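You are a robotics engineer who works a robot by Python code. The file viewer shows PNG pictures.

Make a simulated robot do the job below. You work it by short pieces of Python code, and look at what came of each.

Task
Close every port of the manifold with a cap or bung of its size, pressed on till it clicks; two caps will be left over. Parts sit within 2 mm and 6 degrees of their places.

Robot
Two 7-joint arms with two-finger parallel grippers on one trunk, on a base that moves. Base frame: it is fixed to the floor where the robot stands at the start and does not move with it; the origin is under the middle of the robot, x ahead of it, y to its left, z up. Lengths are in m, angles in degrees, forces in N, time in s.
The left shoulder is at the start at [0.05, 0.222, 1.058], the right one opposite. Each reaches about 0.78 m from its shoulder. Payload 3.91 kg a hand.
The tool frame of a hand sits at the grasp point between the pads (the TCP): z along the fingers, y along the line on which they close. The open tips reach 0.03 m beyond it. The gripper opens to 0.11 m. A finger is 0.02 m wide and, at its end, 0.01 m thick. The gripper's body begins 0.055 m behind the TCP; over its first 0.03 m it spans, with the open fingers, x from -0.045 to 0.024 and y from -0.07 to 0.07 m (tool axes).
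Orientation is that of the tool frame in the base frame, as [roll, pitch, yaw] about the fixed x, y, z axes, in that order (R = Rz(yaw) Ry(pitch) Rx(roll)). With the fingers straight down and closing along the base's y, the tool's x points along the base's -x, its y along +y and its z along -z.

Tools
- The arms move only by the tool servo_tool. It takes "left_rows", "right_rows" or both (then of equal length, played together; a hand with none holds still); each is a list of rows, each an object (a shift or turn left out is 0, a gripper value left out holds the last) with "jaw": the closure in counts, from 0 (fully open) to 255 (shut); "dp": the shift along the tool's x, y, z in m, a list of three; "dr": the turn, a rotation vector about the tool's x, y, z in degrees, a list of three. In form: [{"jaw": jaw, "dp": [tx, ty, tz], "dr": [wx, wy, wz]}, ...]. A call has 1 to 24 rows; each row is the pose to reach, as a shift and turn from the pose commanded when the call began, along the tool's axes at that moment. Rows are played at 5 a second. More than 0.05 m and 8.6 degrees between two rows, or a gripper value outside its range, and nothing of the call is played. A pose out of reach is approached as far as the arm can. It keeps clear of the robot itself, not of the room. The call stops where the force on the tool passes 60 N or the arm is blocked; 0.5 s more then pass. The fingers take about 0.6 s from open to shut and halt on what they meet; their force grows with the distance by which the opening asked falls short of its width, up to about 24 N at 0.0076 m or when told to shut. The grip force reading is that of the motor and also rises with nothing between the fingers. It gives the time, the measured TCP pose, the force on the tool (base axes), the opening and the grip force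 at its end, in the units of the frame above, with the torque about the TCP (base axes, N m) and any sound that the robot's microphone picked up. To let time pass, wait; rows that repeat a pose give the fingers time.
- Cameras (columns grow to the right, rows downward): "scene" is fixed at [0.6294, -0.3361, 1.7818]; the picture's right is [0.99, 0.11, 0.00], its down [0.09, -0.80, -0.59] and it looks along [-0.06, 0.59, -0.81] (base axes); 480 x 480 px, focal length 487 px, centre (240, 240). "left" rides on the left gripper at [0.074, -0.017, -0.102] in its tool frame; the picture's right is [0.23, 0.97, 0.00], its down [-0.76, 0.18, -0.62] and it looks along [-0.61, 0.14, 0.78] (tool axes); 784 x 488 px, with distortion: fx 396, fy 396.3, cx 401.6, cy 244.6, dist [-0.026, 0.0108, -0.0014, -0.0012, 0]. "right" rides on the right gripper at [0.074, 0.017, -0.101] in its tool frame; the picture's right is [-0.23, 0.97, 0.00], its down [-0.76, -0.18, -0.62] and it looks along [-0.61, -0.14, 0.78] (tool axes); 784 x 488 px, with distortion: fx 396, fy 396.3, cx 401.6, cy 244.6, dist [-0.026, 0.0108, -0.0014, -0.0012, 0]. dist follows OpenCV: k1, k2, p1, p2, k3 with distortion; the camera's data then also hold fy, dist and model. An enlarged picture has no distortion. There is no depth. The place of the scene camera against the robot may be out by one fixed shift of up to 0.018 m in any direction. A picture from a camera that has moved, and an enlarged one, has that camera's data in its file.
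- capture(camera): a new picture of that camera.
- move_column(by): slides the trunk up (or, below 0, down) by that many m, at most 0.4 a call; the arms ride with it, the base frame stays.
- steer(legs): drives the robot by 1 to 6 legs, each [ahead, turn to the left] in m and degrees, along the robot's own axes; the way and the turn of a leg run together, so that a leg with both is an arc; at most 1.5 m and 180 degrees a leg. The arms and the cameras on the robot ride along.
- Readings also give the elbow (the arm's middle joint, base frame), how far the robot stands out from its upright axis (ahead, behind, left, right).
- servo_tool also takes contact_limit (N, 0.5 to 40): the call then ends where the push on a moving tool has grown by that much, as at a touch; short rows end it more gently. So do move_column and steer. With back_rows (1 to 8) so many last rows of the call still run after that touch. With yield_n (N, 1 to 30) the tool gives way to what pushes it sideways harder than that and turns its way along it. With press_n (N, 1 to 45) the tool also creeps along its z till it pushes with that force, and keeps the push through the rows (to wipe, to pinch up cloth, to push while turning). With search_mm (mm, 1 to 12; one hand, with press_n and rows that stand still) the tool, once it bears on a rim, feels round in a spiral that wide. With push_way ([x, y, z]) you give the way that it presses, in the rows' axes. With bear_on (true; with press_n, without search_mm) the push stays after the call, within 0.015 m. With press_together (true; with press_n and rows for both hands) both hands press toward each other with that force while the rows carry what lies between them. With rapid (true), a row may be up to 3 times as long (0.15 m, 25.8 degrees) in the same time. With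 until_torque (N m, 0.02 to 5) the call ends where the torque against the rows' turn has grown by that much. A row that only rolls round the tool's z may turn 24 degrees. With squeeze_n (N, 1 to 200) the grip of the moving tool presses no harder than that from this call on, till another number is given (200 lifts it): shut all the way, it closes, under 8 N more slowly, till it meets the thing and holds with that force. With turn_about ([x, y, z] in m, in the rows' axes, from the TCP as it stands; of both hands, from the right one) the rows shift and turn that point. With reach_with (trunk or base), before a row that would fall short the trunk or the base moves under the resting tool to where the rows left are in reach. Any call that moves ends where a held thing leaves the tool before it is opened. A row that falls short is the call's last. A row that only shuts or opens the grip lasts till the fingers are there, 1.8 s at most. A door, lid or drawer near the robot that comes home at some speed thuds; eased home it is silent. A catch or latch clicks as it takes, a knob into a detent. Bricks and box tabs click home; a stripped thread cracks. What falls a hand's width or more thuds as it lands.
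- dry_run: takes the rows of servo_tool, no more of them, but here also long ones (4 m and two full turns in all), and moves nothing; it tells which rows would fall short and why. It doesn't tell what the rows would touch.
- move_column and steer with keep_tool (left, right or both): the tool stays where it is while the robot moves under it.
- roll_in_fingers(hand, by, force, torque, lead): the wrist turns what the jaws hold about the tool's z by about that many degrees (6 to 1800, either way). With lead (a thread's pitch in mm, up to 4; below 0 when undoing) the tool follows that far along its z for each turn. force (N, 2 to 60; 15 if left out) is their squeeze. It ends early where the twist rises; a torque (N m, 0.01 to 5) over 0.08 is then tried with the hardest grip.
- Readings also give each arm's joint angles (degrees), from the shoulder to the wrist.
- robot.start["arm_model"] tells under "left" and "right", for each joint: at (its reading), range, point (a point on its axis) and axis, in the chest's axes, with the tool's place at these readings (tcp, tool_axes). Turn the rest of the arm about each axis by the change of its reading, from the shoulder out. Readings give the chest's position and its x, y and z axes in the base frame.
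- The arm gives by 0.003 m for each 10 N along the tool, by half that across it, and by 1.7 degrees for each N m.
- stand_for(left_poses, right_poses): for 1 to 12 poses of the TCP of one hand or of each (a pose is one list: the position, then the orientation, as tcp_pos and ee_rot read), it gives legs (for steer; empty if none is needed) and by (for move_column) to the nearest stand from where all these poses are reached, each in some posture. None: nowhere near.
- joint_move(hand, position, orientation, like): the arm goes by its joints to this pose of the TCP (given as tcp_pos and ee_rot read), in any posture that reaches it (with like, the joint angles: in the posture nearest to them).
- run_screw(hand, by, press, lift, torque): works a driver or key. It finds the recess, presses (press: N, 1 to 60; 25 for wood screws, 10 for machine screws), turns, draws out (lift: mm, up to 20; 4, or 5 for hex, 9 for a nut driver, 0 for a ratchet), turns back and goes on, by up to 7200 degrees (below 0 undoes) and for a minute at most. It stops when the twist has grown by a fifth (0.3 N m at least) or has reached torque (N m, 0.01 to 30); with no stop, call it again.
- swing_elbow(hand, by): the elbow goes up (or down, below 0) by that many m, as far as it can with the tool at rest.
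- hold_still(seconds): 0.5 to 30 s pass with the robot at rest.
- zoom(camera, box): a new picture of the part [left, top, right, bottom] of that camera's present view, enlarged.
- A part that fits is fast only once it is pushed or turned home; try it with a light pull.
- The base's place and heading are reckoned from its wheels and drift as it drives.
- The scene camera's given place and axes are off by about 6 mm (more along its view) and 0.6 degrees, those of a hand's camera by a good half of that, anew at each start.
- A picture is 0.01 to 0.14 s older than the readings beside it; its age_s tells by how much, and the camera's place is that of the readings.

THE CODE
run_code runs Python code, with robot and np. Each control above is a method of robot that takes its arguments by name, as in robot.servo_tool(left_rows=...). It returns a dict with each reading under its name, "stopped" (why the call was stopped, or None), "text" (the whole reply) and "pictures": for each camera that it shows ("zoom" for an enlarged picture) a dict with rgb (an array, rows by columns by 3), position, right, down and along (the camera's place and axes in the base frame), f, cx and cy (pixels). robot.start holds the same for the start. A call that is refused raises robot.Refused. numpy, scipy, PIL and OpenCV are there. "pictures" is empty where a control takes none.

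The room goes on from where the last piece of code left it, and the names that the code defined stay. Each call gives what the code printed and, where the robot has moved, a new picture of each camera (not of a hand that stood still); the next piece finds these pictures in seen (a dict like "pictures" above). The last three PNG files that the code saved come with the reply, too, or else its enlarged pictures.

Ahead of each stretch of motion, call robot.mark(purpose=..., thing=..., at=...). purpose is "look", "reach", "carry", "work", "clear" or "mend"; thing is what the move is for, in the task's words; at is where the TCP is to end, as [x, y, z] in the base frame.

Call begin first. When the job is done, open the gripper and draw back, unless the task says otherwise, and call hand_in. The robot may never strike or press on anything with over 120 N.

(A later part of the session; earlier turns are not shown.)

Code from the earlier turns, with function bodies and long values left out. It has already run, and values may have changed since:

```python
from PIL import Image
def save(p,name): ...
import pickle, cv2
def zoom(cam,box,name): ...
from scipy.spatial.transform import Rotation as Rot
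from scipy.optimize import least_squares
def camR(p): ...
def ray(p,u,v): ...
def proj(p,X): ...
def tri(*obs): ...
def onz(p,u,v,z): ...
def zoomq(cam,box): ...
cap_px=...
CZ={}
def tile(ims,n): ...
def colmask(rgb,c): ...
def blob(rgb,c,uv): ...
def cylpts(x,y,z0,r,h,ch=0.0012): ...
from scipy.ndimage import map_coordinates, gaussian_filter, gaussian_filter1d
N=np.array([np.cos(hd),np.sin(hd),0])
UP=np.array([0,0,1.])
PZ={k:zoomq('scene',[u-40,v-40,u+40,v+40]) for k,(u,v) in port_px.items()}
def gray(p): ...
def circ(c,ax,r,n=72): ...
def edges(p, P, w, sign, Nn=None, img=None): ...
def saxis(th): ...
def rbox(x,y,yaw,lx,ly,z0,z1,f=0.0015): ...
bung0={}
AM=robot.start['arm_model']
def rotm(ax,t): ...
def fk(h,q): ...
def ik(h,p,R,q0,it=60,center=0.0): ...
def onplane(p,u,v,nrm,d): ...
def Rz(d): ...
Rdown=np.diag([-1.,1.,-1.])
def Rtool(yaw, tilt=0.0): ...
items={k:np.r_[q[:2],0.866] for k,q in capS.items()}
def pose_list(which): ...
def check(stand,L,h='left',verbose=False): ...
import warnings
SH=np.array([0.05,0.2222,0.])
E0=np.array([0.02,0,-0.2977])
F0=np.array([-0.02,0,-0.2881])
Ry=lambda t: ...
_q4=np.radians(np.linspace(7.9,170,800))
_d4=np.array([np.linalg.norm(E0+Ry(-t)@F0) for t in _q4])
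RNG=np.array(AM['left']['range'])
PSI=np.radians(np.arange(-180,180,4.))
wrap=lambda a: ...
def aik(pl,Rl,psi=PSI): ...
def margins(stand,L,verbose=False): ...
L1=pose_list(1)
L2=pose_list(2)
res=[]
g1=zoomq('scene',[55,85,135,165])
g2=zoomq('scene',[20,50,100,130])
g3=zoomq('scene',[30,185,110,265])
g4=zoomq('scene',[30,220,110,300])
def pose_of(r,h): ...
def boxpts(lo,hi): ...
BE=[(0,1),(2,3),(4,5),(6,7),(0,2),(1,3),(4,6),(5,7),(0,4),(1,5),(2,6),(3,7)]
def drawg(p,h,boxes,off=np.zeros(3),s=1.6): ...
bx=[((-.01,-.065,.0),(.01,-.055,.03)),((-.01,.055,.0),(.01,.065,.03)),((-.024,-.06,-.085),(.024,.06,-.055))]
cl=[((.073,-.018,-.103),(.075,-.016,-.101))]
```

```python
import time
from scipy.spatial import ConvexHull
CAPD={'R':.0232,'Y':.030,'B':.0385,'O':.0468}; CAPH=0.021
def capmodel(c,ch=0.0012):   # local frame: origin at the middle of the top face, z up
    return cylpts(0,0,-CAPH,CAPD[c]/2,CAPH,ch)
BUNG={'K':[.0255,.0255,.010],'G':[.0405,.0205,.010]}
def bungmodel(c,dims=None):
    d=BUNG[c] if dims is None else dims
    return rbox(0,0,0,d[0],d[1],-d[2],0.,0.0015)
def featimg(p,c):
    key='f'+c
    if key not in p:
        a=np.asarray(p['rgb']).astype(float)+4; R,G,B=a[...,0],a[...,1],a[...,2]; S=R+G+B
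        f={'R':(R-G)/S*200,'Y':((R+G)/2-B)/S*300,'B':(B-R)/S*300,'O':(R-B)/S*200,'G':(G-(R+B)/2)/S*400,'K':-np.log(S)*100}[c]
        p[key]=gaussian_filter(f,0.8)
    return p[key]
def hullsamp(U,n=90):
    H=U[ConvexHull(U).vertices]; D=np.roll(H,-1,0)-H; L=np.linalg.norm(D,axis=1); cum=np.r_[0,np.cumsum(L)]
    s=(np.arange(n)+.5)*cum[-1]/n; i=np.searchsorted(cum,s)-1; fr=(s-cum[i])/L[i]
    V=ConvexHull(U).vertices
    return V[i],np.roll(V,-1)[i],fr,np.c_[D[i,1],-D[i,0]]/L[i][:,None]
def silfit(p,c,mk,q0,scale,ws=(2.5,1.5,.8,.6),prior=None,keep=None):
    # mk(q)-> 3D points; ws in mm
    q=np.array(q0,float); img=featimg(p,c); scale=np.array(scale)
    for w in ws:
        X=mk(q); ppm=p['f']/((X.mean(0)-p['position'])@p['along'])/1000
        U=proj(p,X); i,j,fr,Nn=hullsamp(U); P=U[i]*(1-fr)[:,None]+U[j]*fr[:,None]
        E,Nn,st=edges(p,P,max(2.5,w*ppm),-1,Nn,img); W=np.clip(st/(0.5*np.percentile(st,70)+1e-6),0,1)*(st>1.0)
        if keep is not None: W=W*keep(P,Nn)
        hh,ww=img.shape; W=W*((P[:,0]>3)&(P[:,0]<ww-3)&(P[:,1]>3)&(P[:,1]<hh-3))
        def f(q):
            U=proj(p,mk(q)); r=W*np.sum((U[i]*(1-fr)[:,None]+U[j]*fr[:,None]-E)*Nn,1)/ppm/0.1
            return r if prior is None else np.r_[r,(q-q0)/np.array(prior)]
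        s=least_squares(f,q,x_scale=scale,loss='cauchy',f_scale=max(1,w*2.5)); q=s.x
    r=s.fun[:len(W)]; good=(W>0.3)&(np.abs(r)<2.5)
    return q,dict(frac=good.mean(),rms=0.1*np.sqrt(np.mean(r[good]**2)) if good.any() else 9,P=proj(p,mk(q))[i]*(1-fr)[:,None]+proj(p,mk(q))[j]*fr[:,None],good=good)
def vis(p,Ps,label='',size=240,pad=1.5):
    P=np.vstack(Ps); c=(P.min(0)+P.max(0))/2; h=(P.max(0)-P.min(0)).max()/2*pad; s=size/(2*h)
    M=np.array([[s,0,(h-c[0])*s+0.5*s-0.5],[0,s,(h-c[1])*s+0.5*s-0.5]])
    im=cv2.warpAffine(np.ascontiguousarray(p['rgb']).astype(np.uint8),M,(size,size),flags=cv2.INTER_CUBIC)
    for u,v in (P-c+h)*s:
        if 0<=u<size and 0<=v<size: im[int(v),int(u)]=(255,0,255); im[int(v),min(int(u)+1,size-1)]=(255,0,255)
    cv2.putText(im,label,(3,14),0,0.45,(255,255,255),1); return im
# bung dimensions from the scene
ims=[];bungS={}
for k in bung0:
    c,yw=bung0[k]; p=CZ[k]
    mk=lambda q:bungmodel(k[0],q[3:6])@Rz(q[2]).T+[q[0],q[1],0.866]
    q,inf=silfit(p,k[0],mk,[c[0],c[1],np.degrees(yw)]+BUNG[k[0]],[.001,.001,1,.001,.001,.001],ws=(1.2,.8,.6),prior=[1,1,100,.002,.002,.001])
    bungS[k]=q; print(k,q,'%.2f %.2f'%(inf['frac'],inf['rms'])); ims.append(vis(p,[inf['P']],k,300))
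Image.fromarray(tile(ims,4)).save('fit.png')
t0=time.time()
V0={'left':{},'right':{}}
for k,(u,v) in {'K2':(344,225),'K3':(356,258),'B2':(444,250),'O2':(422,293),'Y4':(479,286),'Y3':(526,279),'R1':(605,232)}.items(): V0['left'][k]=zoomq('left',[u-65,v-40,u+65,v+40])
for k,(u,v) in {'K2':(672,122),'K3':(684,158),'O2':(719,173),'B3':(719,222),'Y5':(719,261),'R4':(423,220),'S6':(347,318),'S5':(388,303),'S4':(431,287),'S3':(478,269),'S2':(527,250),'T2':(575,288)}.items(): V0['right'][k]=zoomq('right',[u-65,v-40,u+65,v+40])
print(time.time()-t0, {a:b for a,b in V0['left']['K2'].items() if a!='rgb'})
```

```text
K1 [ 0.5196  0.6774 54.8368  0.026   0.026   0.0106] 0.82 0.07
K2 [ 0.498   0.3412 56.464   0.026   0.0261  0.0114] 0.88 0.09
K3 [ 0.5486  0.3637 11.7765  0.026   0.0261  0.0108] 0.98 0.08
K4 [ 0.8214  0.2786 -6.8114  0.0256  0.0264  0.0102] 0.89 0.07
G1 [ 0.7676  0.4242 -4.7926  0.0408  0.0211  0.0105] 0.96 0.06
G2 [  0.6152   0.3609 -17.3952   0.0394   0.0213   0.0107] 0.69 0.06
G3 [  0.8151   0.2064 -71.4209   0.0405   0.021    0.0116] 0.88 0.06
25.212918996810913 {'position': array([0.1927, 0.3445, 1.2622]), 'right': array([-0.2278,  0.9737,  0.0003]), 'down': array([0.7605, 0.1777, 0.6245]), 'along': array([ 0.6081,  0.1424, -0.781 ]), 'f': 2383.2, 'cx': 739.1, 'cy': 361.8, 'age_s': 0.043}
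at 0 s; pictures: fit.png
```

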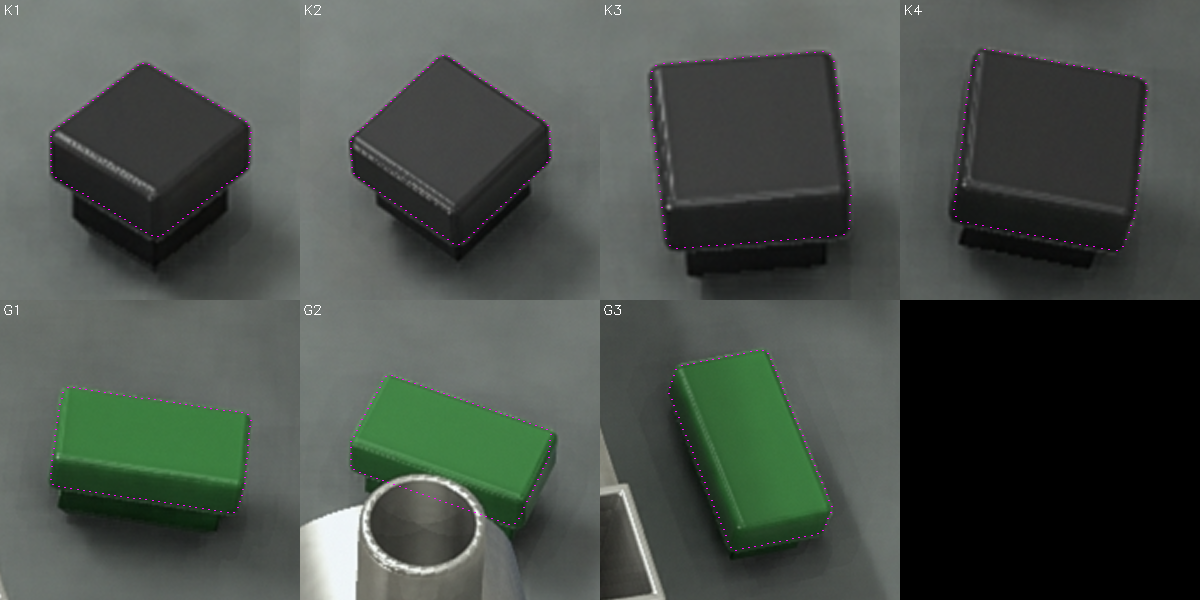

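```python
BUNG={'K':[.026,.026,.0105],'G':[.041,.021,.0105]}
PORTC={'T1':'Y','T2':'B','T3':'R','T4':'Y','T5':'B','T6':'R','T7':'Y','S1':'R','S2':'B','S3':'Y','S4':'R','S5':'Y','S6':'B','Q1':'K','Q2':'G','Q3':'K','Q4':'K','Q5':'G','Q6':'K','Q7':'G'}
RIN={'R':.0069,'Y':.0103,'B':.01455}
def coarse(p,img,P,Nn,sign,wpx):
    gy,gx=np.gradient(gaussian_filter(img,1.0)); st=max(1,int(wpx/25)); o=np.arange(-int(wpx),int(wpx)+1,st)
    ox,oy=np.meshgrid(o,o); U=P[None,:,0]+ox.reshape(-1,1)-.5; V=P[None,:,1]+oy.reshape(-1,1)-.5
    g=map_coordinates(gx,[V,U],order=1)*Nn[:,0]+map_coordinates(gy,[V,U],order=1)*Nn[:,1]
    g=g*sign if sign else np.abs(g); sc=np.sqrt(np.clip(g,0,None)).sum(1); j=sc.argmax()
    return np.array([ox.ravel()[j],oy.ravel()[j]],float)
def shift3(p,X,duv):
    Rc=camR(p); z=(X-p['position'])@Rc[:,2]; return X+(Rc[:,0]*duv[0]+Rc[:,1]*duv[1])*z/p['f']
def meas_part(p,c,X,R,wmm=8,free_yaw=False,keep=None):
    M=(bungmodel(c) if c in 'KG' else capmodel(c)); ppm=p['f']/((X-p['position'])@p['along'])/1000
    if wmm>0:
        U=proj(p,M@R.T+X); i,j,fr,Nn=hullsamp(U); P=U[i]*(1-fr)[:,None]+U[j]*fr[:,None]
        X=shift3(p,X,coarse(p,featimg(p,c),P,Nn,-1,wmm*ppm))
    Rc=camR(p); d=X-p['position']; d/=np.linalg.norm(d); e1=np.cross(Rc[:,1],d); e1/=np.linalg.norm(e1); B=np.array([e1,np.cross(d,e1),d])
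    mk=lambda q:M@(R@Rz(q[3])).T+X+q[:3]@B
    q,inf=silfit(p,c,mk,[0,0,0,0],[.001,.001,.01,1],ws=(1.2,.8,.6),prior=[1,1,.003,3 if free_yaw else .01],keep=keep)
    inf['yaw']=q[3]; inf['depth']=q[2]; inf['X']=X+q[:3]@B; return inf
def rimcurve(c,n=72):
    if c in RIN:
        t=np.linspace(0,2*np.pi,n,endpoint=False); return np.c_[np.cos(t),np.sin(t),0*t]*RIN[c]
    a,b=QIN[c]; f=np.linspace(-.8,.8,n//4); o=np.ones_like(f)
    return np.vstack([np.c_[a*o,b*f],np.c_[-a*f,b*o],np.c_[-a*o,-b*f],np.c_[a*f,-b*o]])@np.eye(2,3)
QIN={'K':(.0108,.0108),'G':(.0083,.0183)}
def curve_normals(P,c):
    if c in RIN: T=np.roll(P,-1,0)-np.roll(P,1,0)
    else: Pq=P.reshape(4,-1,2); T=np.repeat(Pq[:,-1]-Pq[:,0],Pq.shape[1],0)
    Nn=np.c_[T[:,1],-T[:,0]]; Nn/=np.linalg.norm(Nn,axis=1)[:,None]
    return Nn*np.sign(np.mean(np.sum(Nn*(P-P.mean(0)),1)))
def meas_port(p,c,X,R,wmm=6,mask=None):
    M=rimcurve(c); ppm=p['f']/((X-p['position'])@p['along'])/1000; img=gray(p)
    def vism(P):
        hh,ww=img.shape; ok=(P[:,0]>3)&(P[:,0]<ww-3)&(P[:,1]>3)&(P[:,1]<hh-3)
        return ok if mask is None else ok&mask(P)
    if wmm>0:
        P=proj(p,M@R.T+X); ok=vism(P); X=shift3(p,X,coarse(p,img,P[ok],curve_normals(P,c)[ok],1,wmm*ppm))
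    Rc=camR(p); d=X-p['position']; d/=np.linalg.norm(d); e1=np.cross(Rc[:,1],d); e1/=np.linalg.norm(e1); B=np.array([e1,np.cross(d,e1),d])
    mk=lambda q:proj(p,(M*(1+q[2]))@R.T+X+q[:2]@B[:2]); q=np.zeros(3)
    for w in (1.,.7,.5):
        P=mk(q); E,Nn,st=edges(p,P,max(2.5,w*ppm),1,curve_normals(P,c),img); W=np.clip(st/(0.5*np.percentile(st,70)+1e-6),0,1)*vism(P)*(st>1)
        s=least_squares(lambda q:np.r_[W*np.sum((mk(q)-E)*Nn,1)/ppm/0.1,q[2]/0.01],q,x_scale=[.001,.001,.01],loss='cauchy',f_scale=2); q=s.x
    r=s.fun[:-1]; good=(W>.3)&(np.abs(r)<2.5)
    return dict(X=X+q[:2]@B[:2],scale=q[2],frac=good.mean(),rms=0.1*np.sqrt(np.mean(r[good]**2)) if good.any() else 9,P=mk(q),good=good)
# ---- world model
PARTS=list(cap_px)
W0=dict(mx=.6637,my=.0791,mz=.9695,hd=15.6,pitch=.06275,sn=-.059,sz=-.0295,sa=0.,qn=.1045,qz=0.,qa=.011,qp=.0644,capz=.866,bungz=.866)
for k in PARTS:
    xy=bungS[k][:2] if k in bungS else items[k][:2]; W0[k+'x'],W0[k+'y']=xy
for cam in ('scene','left','right'):
    for i in range(6): W0[f'{cam}{i}']=0.
for st in (1,2,3):
    for i in range(3): W0[f'st{st}_{i}']=0.
W=dict(W0); STILT=56.5; BYAW={k:bungS[k][2] for k in bungS}
def feat(W,k):
    Rm=Rz(W['hd']); n,a=Rm[:,0],Rm[:,1]; o=np.array([W['mx'],W['my'],W['mz']]); i=int(k[1])
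    if k[0]=='T': return o+a*W['pitch']*(4-i),Rm
    if k[0]=='S': return o+a*(W['pitch']*(3.5-i)+W['sa'])+n*W['sn']+UP*W['sz'],Rm@Ry(np.radians(-STILT))
    if k[0]=='Q': return o+a*(W['qp']*(4-i)+W['qa'])+n*W['qn']+UP*W['qz'],Rm
    return np.array([W[k+'x'],W[k+'y'],W['bungz'] if k[0] in 'KG' else W['capz']]),Rz(BYAW.get(k,0))
STC={1:np.array([.4,.2,0]),2:np.array([.6,.2,0]),3:np.array([.6,.2,0])}
def to_stand(W,st,X,R=None):   # world -> frame of the readings at that stand
    if st==0: return X if R is None else (X,R)
    Rs=Rz(W[f'st{st}_2']); Y=(X-STC[st])@Rs.T+STC[st]+[W[f'st{st}_0'],W[f'st{st}_1'],0]
    return Y if R is None else (Y,Rs@R)
def camcorr(W,cam,pos,Rc):
    d=np.array([W[f'{cam}{i}'] for i in range(6)])
    return pos+Rc@d[:3],Rc@Rot.from_rotvec(d[3:],degrees=True).as_matrix()
def corrected(p,cam):
    pos,Rc=camcorr(W,cam,np.array(p['position']),camR(p)); q=dict(p); q.update(position=pos,right=Rc[:,0],down=Rc[:,1],along=Rc[:,2]); q['raw']=(np.array(p['position']),camR(p)); return q
OBS=[]  # dict(cam,st,view,k or X,pos,Rc,xy,sig)
def addobs(cam,st,view,k,pc,X,sig=0.00015,Xfix=None):
    c=(X-pc['position'])@camR(pc); OBS[:]=[o for o in OBS if not(o['view']==view and o['k']==k)]
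    OBS.append(dict(cam=cam,st=st,view=view,k=k,pos=pc['raw'][0],Rc=pc['raw'][1],xy=c[:2]/c[2],sig=sig,Xfix=Xfix))
def observe(p,cam,st,view,k,wmm=6,add=True,minfrac=.5,sig=0.00015,**kw):
    pc=corrected(p,cam); X,R=to_stand(W,st,*feat(W,k))
    inf=meas_port(pc,PORTC[k],X,R,wmm,**kw) if k in PORTC else meas_part(pc,k[0],X,R,wmm,free_yaw=k[0] in 'KG',**kw)
    inf['d']=(inf['X']-X)@camR(pc)*1000
    if add and inf['frac']>=minfrac: addobs(cam,st,view,k,pc,inf['X'],sig)
    inf['im']=vis(pc,[inf['P']],'%s %.2f %.2f'%(k,inf['frac'],inf['rms'])); return inf
QZ={}
for i,(u,v) in enumerate([(310.6,228.8),(318.4,253.5),(326.8,280.2),(336.2,309.2),(346,340.7),(357,375),(369,412.7)]): QZ[f'Q{i+1}']=zoomq('scene',[u-40,v-40,u+40,v+40])
ims=[]
for k,p in {**PZ,**QZ,**CZ}.items():
    inf=observe(p,'scene',0,'scene0',k,wmm=3,minfrac=.3,sig=.0002); ims.append(inf['im']); print(k,inf['d'].round(1),round(inf.get('scale',0),3),round(inf.get('yaw',0),1),end=' | ')
Image.fromarray(tile(ims,7)).save('fit.png')
ims=[]
for cam in V0:
    for k,p in V0[cam].items():
        inf=observe(p,cam,0,cam+'0',k,wmm=14,minfrac=.55,sig=.0002); ims.append(inf['im']); print(cam,k,inf['d'].round(1),round(inf.get('scale',0),3))
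Image.fromarray(tile(ims,7)).save('fit2.png')
```

```text
T1 [-0.  0.  0.] -0.008 0 | T2 [-0.1  0.   0. ] -0.007 0 | T3 [-0.   0.1 -0. ] -0.009 0 | T4 [-0.  0. -0.] -0.006 0 | T5 [-0.   0.1 -0. ] -0.007 0 | T6 [-0.1  0.2  0. ] 0.0 0 | T7 [0.  0.2 0. ] -0.005 0 | S1 [0.1 0.9 0. ] 0.009 0 | S2 [0. 1. 0.] 0.007 0 | S3 [-0.  1.  0.] 0.009 0 | S4 [-0.1  0.9  0. ] 0.003 0 | S5 [-0.1  0.9  0. ] 0.01 0 | S6 [-0.1  0.9  0. ] 0.011 0 | Q1 [ 0.2  0.7 -0. ] -0.012 0 | Q2 [ 0.2  0.7 -0. ] -0.008 0 | Q3 [ 0.2  0.7 -0. ] -0.012 0 | Q4 [ 0.2  0.8 -0.1] -0.012 0 | Q5 [0.3 0.8 0. ] -0.005 0 | Q6 [ 0.3  0.9 -0. ] -0.011 0 | Q7 [0.3 1.  0. ] -0.004 0 | R1 [-1.1 -3.4 17.1] 0 -0.0 | R2 [ 1.9 -1.5 12.5] 0 -0.0 | R3 [ 2.  -0.6  7.9] 0 -0.0 | R4 [ 0.1 -0.7 -2.5] 0 -0.0 | Y1 [-0.2  0.4 -2.9] 0 -0.0 | Y2 [-0.2  0.1 -1.5] 0 -0.0 | Y3 [-0.1  0.2 -2. ] 0 0.0 | Y4 [-0.1  0.5 -4.6] 0 0.0 | Y5 [-0.5  0.2 -3. ] 0 0.0 | B1 [-0.3 -0.9  4.7] 0 -0.0 | B2 [-0.1 -0.4  3.6] 0 -0.0 | B3 [ 0.4 -0.4  3.7] 0 0.0 | B4 [1.3 0.6 4.3] 0 -0.0 | O1 [ 0.1 -0.2  1.3] 0 -0.0 | O2 [-0.  -0.1  0.2] 0 0.0 | K1 [ 0.   0.1 -0.4] 0 -0.1 | K2 [ 0.4  0.2 -8.1] 0 -0.2 | K3 [ 0.   0.2 -5.5] 0 -0.0 | K4 [-1.3 -0.4 -4.8] 0 0.0 | G1 [ 0.2 -0.1  1.2] 0 0.0 | G2 [ 0.3  0.4 -9.5] 0 -0.1 | G3 [-1.3 -0.4 -5.6] 0 -0.2 | left K2 [  4.   -2.6 -22.5] 0
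left K3 [  3.6  -3.1 -20.3] 0
left B2 [  6.3  -4.2 -14.7] 0
left O2 [  6.   -4.5 -15.7] 0
left Y4 [  5.6  -4.5 -18.1] 0
left Y3 [  5.4  -4.2 -18.6] 0
left R1 [  7.4  -3.7 -15. ] 0
right K2 [ -6.2   7.9 -13.3] 0
right K3 [ -7.4   7.6 -14.9] 0
right O2 [-1.4  3.8 -8. ] 0
right B3 [-1.7  3.7 -8.2] 0
right Y5 [ -5.4   3.4 -12.1] 0
right R4 [-0.4  4.  -7.3] 0
right S6 [-0.2  1.9  0. ] 0.014
right S5 [0.3 1.7 0. ] 0.023
right S4 [0.8 1.5 0. ] 0.027
right S3 [ 1.3  1.3 -0. ] 0.022
right S2 [2.  0.9 0. ] 0.014
right T2 [ 3.3  2.7 -0. ] 0.004
at 0 s; pictures: fit.png, fit2.png
```

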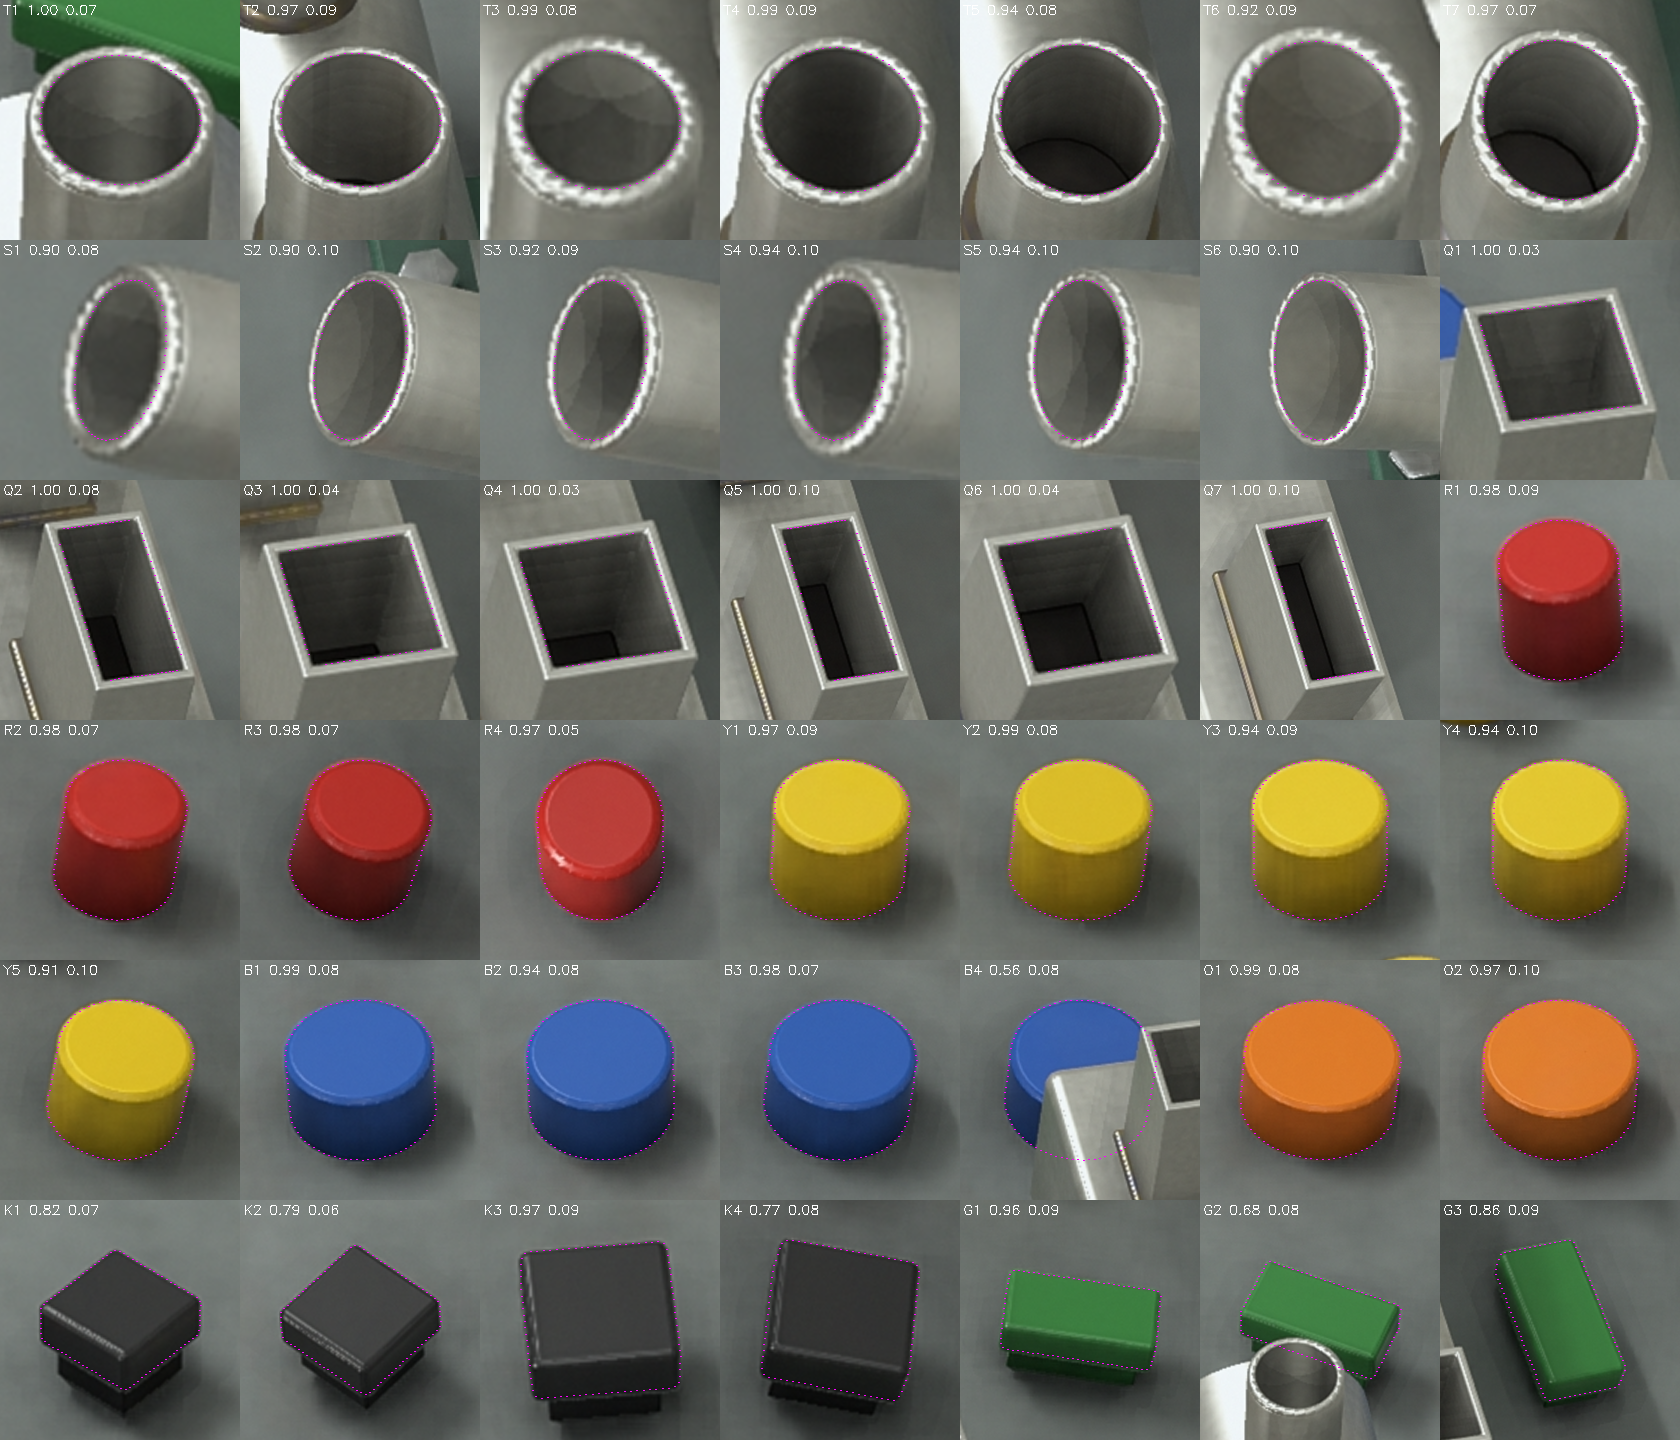

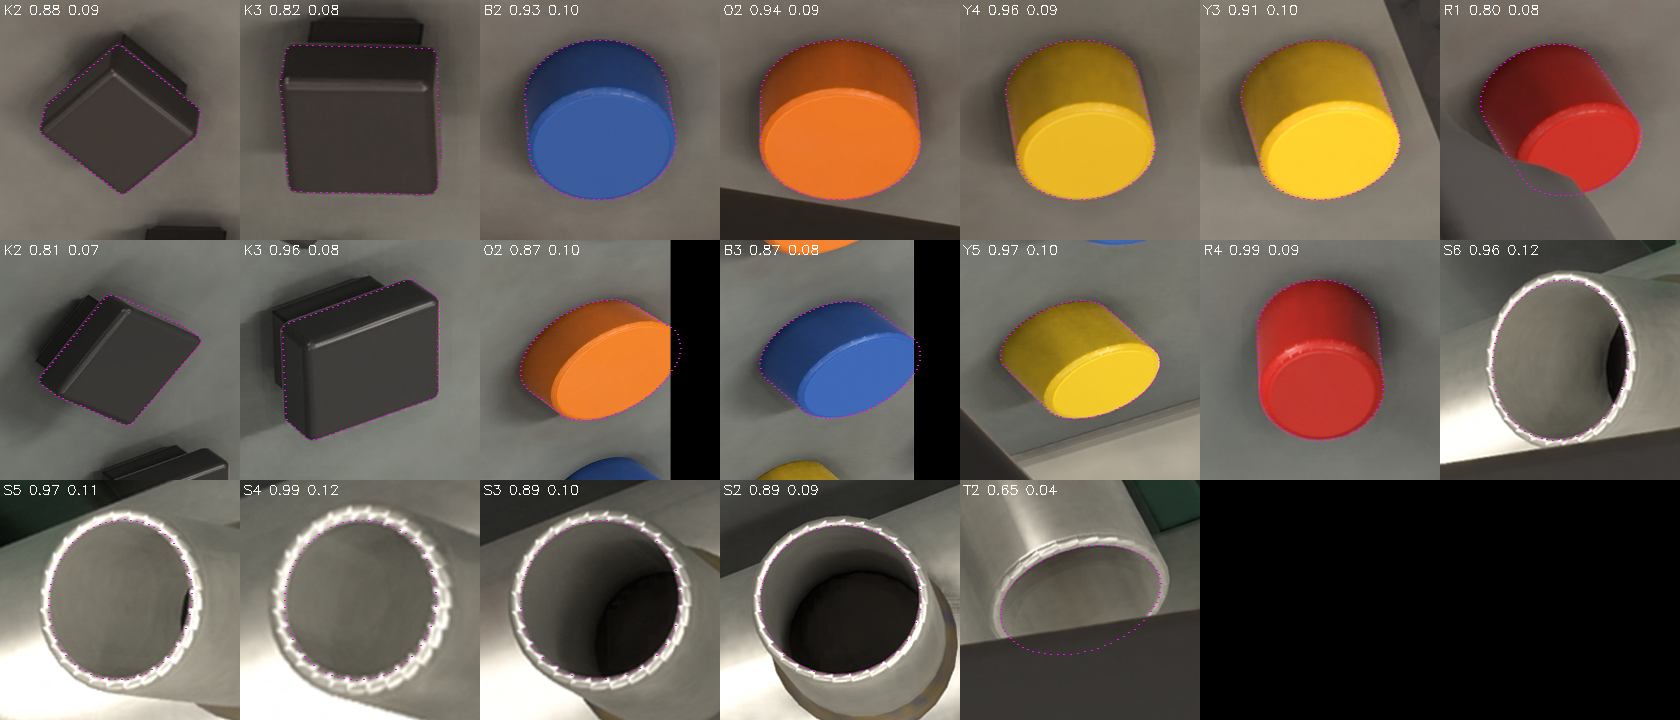

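```python
for nm,g,h,uv,pt in [('fl1',g1,'left',(352,754),(0,-.065,.03)),('fl2',g1,'left',(517,361),(0,.055,.03)),('fr1',g4,'right',(402,683),(0,-.065,.03))]:
    t,R=pose_of(robot.start,h); pc=corrected(g,'scene'); o,d=ray(pc,uv[0]/1.6,uv[1]/1.6)
    addobs('scene',0,'scene0',nm,pc,o+d,sig=.0012,Xfix=t+R@np.array(pt))
PRI={}
for i in range(6):
    PRI[f'scene{i}']=[.011,.011,.013,.5,.5,.5][i]
    for c in ('left','right'): PRI[f'{c}{i}']=[.0025,.0025,.003,.3,.3,.3][i]
for st in (1,2,3):
    for i in range(3): PRI[f'st{st}_{i}']=[.006,.006,.7][i]
PRI['sa']=.001
VSIG=[.0005,.05]; VN={}
def solve(verbose=True):
    global W
    keys=list(W); views=sorted({o['view'] for o in OBS if o['cam']!='scene'}); nk=len(keys)
    x0=np.r_[[W[k] for k in keys],np.concatenate([VN.get(v,np.zeros(6)) for v in views])]
    sig=np.r_[[PRI.get(k,5. if k=='hd' else .05) for k in keys],np.tile([VSIG[0]]*3+[VSIG[1]]*3,len(views))]
    mu=np.r_[[W0[k] for k in keys],np.zeros(6*len(views))]
    groups={}
    for o in OBS: groups.setdefault(o['view'],[]).append(o)
    order=[o for g in groups.values() for o in g]; ks={o['k'] for o in OBS if o['Xfix'] is None}
    def f(x):
        w=dict(zip(keys,x[:nk])); F={k:feat(w,k)[0] for k in ks}; out=[]
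        for v,g in groups.items():
            o=g[0]; pos,Rc=camcorr(w,o['cam'],o['pos'],o['Rc'])
            if v in views:
                d=x[nk+6*views.index(v):][:6]; pos=pos+d[:3]; Rc=Rot.from_rotvec(d[3:],degrees=True).as_matrix()@Rc
            X=to_stand(w,o['st'],np.array([F[o['k']] if o['Xfix'] is None else o['Xfix'] for o in g])); c=(X-pos)@Rc
            out.append(((c[:,:2]-np.array([o['xy'] for o in g])*c[:,2:])/np.array([o['sig'] for o in g])[:,None]).ravel())
        r=np.concatenate(out); r=r/(1+(r/3)**2)**.25
        return np.r_[r,(x-mu)/sig]
    s=least_squares(f,x0,x_scale=np.minimum(sig,np.where(sig>=.05,np.where(sig==.05,.005,.3),sig)),method='lm')
    W=dict(zip(keys,s.x[:nk])); sd=dict(zip(keys,np.sqrt(np.diag(np.linalg.inv(s.jac.T@s.jac)))))
    for i,v in enumerate(views): VN[v]=s.x[nk+6*i:nk+6*i+6]
    r=s.fun[:2*len(order)].reshape(-1,2)
    if verbose:
        print('rms',np.sqrt(np.mean(r**2)).round(2),'outl',[(o['view'],o['k'],e.round(1).tolist()) for o,e in zip(order,r) if np.abs(e).max()>2.2])
        print({k:'%.4f±%.4f'%(W[k],sd[k]) for k in keys[:14]})
        for c in ('scene','left','right'): print(c,['%.4f±%.4f'%(W[f'{c}{i}'],sd[f'{c}{i}']) for i in range(6)])
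        print('stands',[[round(float(W[f'st{st}_{i}']),4) for i in range(3)] for st in (1,2,3)])
        for v in views[-6:]: print(v,(VN[v][:3]*1000).round(2),VN[v][3:].round(2))
solve()
```

```text
rms 0.18 outl []
{'mx': '0.6581±0.0020', 'my': '0.0792±0.0015', 'mz': '0.9747±0.0022', 'hd': '15.6282±0.1566', 'pitch': '0.0635±0.0003', 'sn': '-0.0597±0.0004', 'sz': '-0.0316±0.0004', 'sa': '-0.0000±0.0002', 'qn': '0.1055±0.0131', 'qz': '0.0001±0.0431', 'qa': '0.0101±0.0213', 'qp': '0.0651±0.0034', 'capz': '0.8729±0.0027', 'bungz': '0.8760±0.0026'}
scene ['-0.0038±0.0028', '-0.0046±0.0017', '-0.0135±0.0041', '0.0476±0.0896', '-0.1544±0.1443', '0.0462±0.1421']
left ['-0.0007±0.0020', '0.0016±0.0017', '0.0022±0.0015', '-0.1790±0.1687', '-0.1958±0.2073', '-0.2124±0.1349']
right ['-0.0024±0.0012', '-0.0034±0.0017', '-0.0068±0.0011', '0.0727±0.1155', '-0.0164±0.1210', '-0.0067±0.1267']
stands [[0.0, 0.0, 0.0], [0.0, 0.0, 0.0], [0.0, 0.0, 0.0]]
left0 [ 0.09 -0.01 -0.01] [-0.01 -0.01  0.  ]
right0 [-0.24 -0.04  0.06] [ 0.  0. -0.]
at 0 s; pictures: none, as the robot has not moved
```

```python
def show(r):
    print(r['text'])
b2=feat(W,'B2')[0]
robot.mark(purpose='reach',thing='blue cap',at=(b2+[0,0,0.017]).round(3).tolist())
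r=robot.steer(legs=[[0.055,0]]); show(r)
r=robot.move_column(by=0.10); show(r); LAST=r
print(r['pictures'].keys())
```

```text
clock: 1.2
left_tcp_pos: [0.3234, 0.3614, 1.1606]
left_ee_rot: [180.0, 0.0, -179.9]
left_wrist_force: [-0.3, 0.3, -0.2]
left_torque: [0.02, 0.05, 0.0]
left_gripper_width: 0.1097
left_finger_force: 0.1
left_joint angles: [15.6, 126.7, 18.3, 104.3, 136.3, -109.8, 23.9]
left_elbow: [0.0724, 0.4578, 1.236]
right_tcp_pos: [0.3897, 0.0627, 1.1983]
right_ee_rot: [180.0, 0.1, 180.0]
right_wrist_force: [-0.4, -0.5, -0.1]
right_torque: [-0.04, -0.01, -0.03]
right_gripper_width: 0.11
right_finger_force: 0.0
right_joint angles: [130.8, -3.3, -76.4, 62.7, 124.7, -115.2, 79.0]
right_elbow: [0.3279, -0.1862, 1.2564]
trunk travel left (down, up): [-0.3, 0.182]
robot x, y, heading: [0.0553, -0.0013, 0.0]
stands out: [0.381, 0.293, 0.53, 0.293]
chest position: [0.0552, 0.0, 1.0583]
chest axes: [[1.0, 0.0001, -0.0004], [-0.0001, 1.0, 0.0], [0.0004, 0.0, 1.0]]
clock: 3.0
left_tcp_pos: [0.325, 0.3624, 1.2596]
left_ee_rot: [180.0, 0.0, -179.9]
left_wrist_force: [0.1, -0.5, 0.5]
left_torque: [-0.01, 0.01, -0.02]
left_gripper_width: 0.1097
left_finger_force: 0.0
left_joint angles: [15.7, 126.6, 18.0, 104.6, 136.2, -109.6, 23.9]
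left_elbow: [0.0753, 0.4586, 1.3391]
right_tcp_pos: [0.3912, 0.0627, 1.2979]
right_ee_rot: [180.0, 0.1, 179.9]
right_wrist_force: [0.8, -0.5, 0.0]
right_torque: [-0.02, -0.02, -0.01]
right_gripper_width: 0.11
right_finger_force: 0.1
right_joint angles: [130.6, -3.1, -76.4, 63.1, 124.6, -115.0, 79.2]
right_elbow: [0.3256, -0.1866, 1.3556]
trunk travel left (down, up): [-0.4, 0.082]
robot x, y, heading: [0.0556, -0.0013, 0.0]
stands out: [0.381, 0.293, 0.53, 0.293]
chest position: [0.0559, 0.0007, 1.1589]
chest axes: [[1.0, 0.0001, -0.0001], [-0.0001, 1.0, -0.0001], [0.0001, 0.0001, 1.0]]
dict_keys([])
at 3 s; pictures: scene, right, left
```

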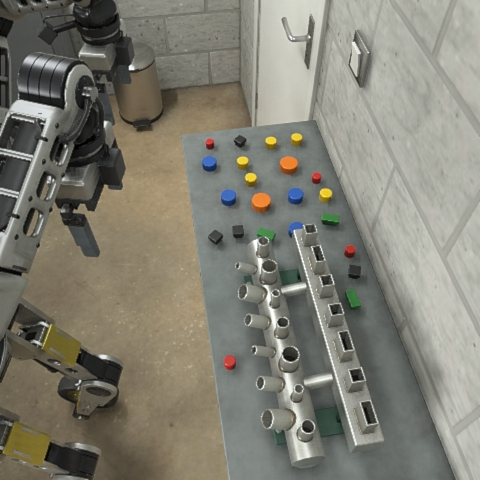

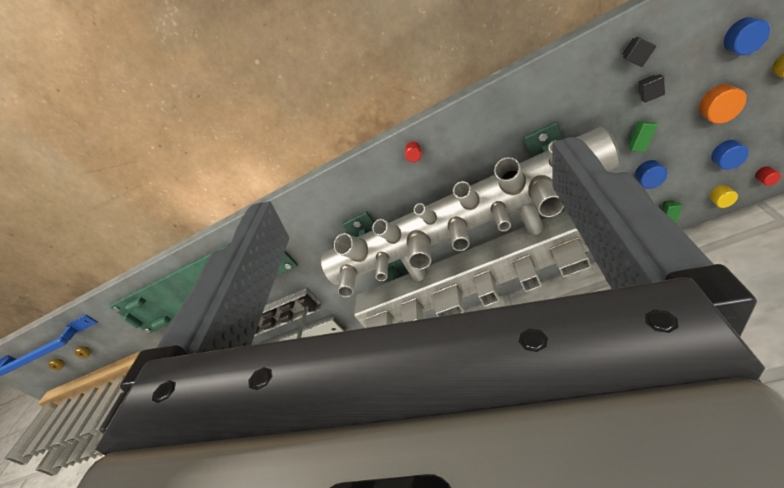

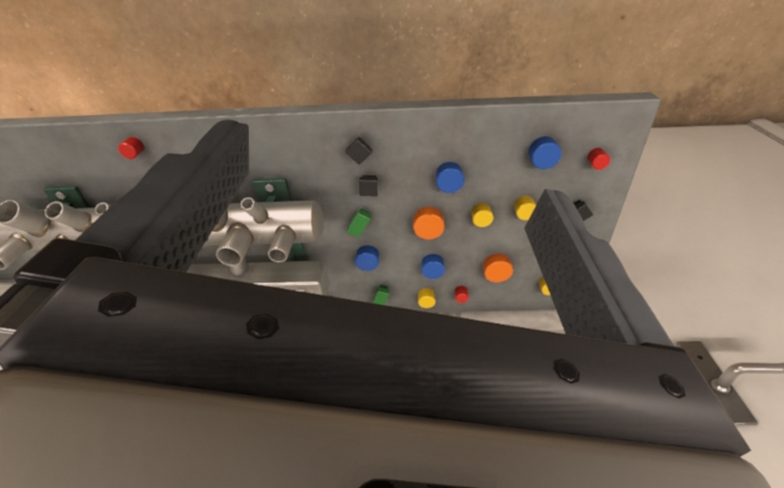

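```python
RAILV={'left':lambda u:258+(u-75)*(348-258)/(680-75),'right':lambda u:358+(u-140)*(278-358)/(700-140)}
def zoomat(cam,p0,X,size):
    pc=corrected(p0,cam); u,v=proj(pc,X)[0]; ppm=p0['f']/((X-pc['position'])@pc['along'])
    hh=max(40.5,size*ppm/2); hw=hh*784/488 if cam!='scene' else hh
    Wd,Ht=(784,488) if cam!='scene' else (480,480)
    hh=min(hh,Ht/2);hw=min(hw,Wd/2)
    u=np.clip(u,hw,Wd-hw); v=np.clip(v,hh,Ht-hh)
    return zoomq(cam,[u-hw,v-hh,u+hw,v+hh])
PICS={}
def survey(cam,st,view,keys,wmm=5,minfrac=.7,sig=.00015,save_as=None):
    p0=robot.capture(camera=cam)['pictures'][cam]; pc=corrected(p0,cam); ims=[]
    for k in keys:
        X=to_stand(W,st,feat(W,k)[0]); 
        if (X-pc['position'])@pc['along']<0.05: continue
        u,v=proj(pc,X)[0]
        if not(15<u<770 and 12<v<RAILV[cam](u)): continue
        p=zoomat(cam,p0,X,0.075); PICS[(view,k)]=p
        try: inf=observe(p,cam,st,view,k,wmm=wmm,minfrac=minfrac,sig=sig)
        except Exception as e: print(k,'fail',e); continue
        for kk in [x for x in p if x=='g' or (x[0]=='f' and len(x)==2)]: del p[kk]
        ims.append(inf['im']); print(k,inf['d'].round(1).tolist(),'f%.2f'%inf['frac'],('s%.3f'%inf['scale']) if 'scale' in inf else ('y%.1f'%inf['yaw'] if k[0] in 'KG' else ''),end=' | ')
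    print()
    if save_as and ims: Image.fromarray(tile(ims,min(7,len(ims)))).save(save_as)
    return ims
survey('right',1,'right1',['S2','S3','S4','S5','S6','T2','T3','T4','T5','T6','T7','Q2','Q3','Q4','R4','K2','K3','G2','G1','B2','B3','B4','O2','Y5','R2'],wmm=8,sig=.0002,save_as='fit.png');
survey('left',1,'left1',['S1','S4','S5','S6','T1','T2','T7','R4','K2','K3','G2','B1','B2','B3','B4','O1','O2','Y4','Y5','R1','R2'],wmm=6,sig=.0002,save_as='fit2.png');
solve()
```

```text
S2 [-0.6, -0.1, 0.0] f0.86 s0.019 | S3 [-0.6, 0.1, 0.0] f0.93 s0.031 | S4 [-0.5, 0.1, 0.0] f0.99 s0.031 | S5 [-0.4, 0.2, 0.0] f1.00 s0.027 | S6 [-0.2, 0.2, 0.0] f0.92 s0.020 | T2 [-0.6, -0.1, -0.0] f0.86 s-0.004 | T3 [-0.4, -0.1, 0.0] f0.94 s-0.008 | T4 [-0.4, 0.0, -0.0] f0.99 s-0.003 | T5 [-0.3, 0.0, 0.0] f0.99 s-0.003 | T6 [-0.1, -0.0, -0.0] f1.00 s-0.012 | T7 [0.1, 0.1, -0.0] f0.99 s-0.004 | Q2 [7.6, 8.3, 0.1] f0.44 s-0.014 | Q3 [-7.8, -3.8, -0.0] f0.43 s-0.003 | Q4 [-6.7, -4.1, -0.1] f0.28 s-0.010 | R4 [-0.8, 1.9, -7.2] f0.99  | K2 [-6.7, 4.3, -9.5] f0.98 y0.0 | K3 [-7.9, 3.9, -11.0] f0.89 y0.5 | G2 [-7.3, 2.2, -11.1] f0.93 y-0.2 | G1 [-8.8, 0.4, -12.2] f0.57 y0.2 | B2 [-4.4, 1.5, -4.3] f0.97  | B3 [-4.6, 0.3, -5.0] f0.99  | B4 [-3.2, 0.2, -4.5] f0.98  | O2 [-4.9, 1.1, -5.1] f0.94  | Y5 [-8.5, 0.4, -10.1] f0.93  | 
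S1 [0.6, 1.1, 0.0] f0.97 s0.027 | S4 [1.3, 1.0, 0.0] f0.88 s0.012 | S5 [1.8, 1.1, 0.1] f0.90 s0.021 | T1 [0.8, 0.9, -0.0] f0.99 s-0.004 | T2 [0.9, 0.9, -0.0] f0.99 s-0.005 | R4 [3.3, 2.0, -2.6] f0.99  | K2 [1.5, 3.4, -10.2] f0.77 y0.2 | K3 [1.1, 2.1, -7.3] f0.80 y0.0 | G2 [1.6, 1.3, -7.7] f0.76 y-0.1 | B1 [-1.4, 2.3, -5.5] f0.94  | B2 [-0.0, 1.8, -4.5] f0.91  | B3 [0.5, 0.9, -4.3] f0.99  | B4 [1.2, 0.9, -3.6] f0.96  | O1 [-0.5, 0.7, -6.1] f0.92  | O2 [0.2, 1.4, -5.6] f0.83  | Y4 [-1.1, 1.7, -8.1] f0.88  | Y5 [0.3, -0.4, -10.7] f0.89  | R1 [-1.2, 1.8, -4.0] f0.99  | R2 [1.0, 0.9, -1.2] f1.00  | 
rms 0.21 outl []
{'mx': '0.6585±0.0016', 'my': '0.0792±0.0015', 'mz': '0.9748±0.0019', 'hd': '15.6456±0.1506', 'pitch': '0.0635±0.0002', 'sn': '-0.0597±0.0003', 'sz': '-0.0315±0.0002', 'sa': '-0.0001±0.0001', 'qn': '0.1056±0.0131', 'qz': '0.0002±0.0431', 'qa': '0.0101±0.0213', 'qp': '0.0651±0.0034', 'capz': '0.8730±0.0022', 'bungz': '0.8762±0.0021'}
scene ['-0.0036±0.0022', '-0.0046±0.0013', '-0.0141±0.0031', '0.0484±0.0601', '-0.1468±0.0979', '0.0182±0.1246']
left ['-0.0003±0.0017', '0.0014±0.0013', '0.0017±0.0011', '-0.1801±0.0817', '-0.2957±0.1121', '-0.2702±0.1217']
right ['-0.0023±0.0011', '-0.0033±0.0015', '-0.0069±0.0010', '0.0213±0.0754', '-0.0196±0.1024', '0.0022±0.1194']
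stands [[0.0004, -0.0006, 0.0837], [0.0, 0.0, 0.0], [0.0, 0.0, 0.0]]
left0 [0.22 0.2  0.25] [ 0.03 -0.02 -0.01]
left1 [-0.14 -0.2  -0.25] [-0.04  0.01  0.01]
right0 [-0.38 -0.24 -0.05] [-0.    0.01  0.02]
right1 [0.14 0.2  0.12] [ 0.   -0.01 -0.02]
at 3 s; pictures: fit.png, fit2.png
```

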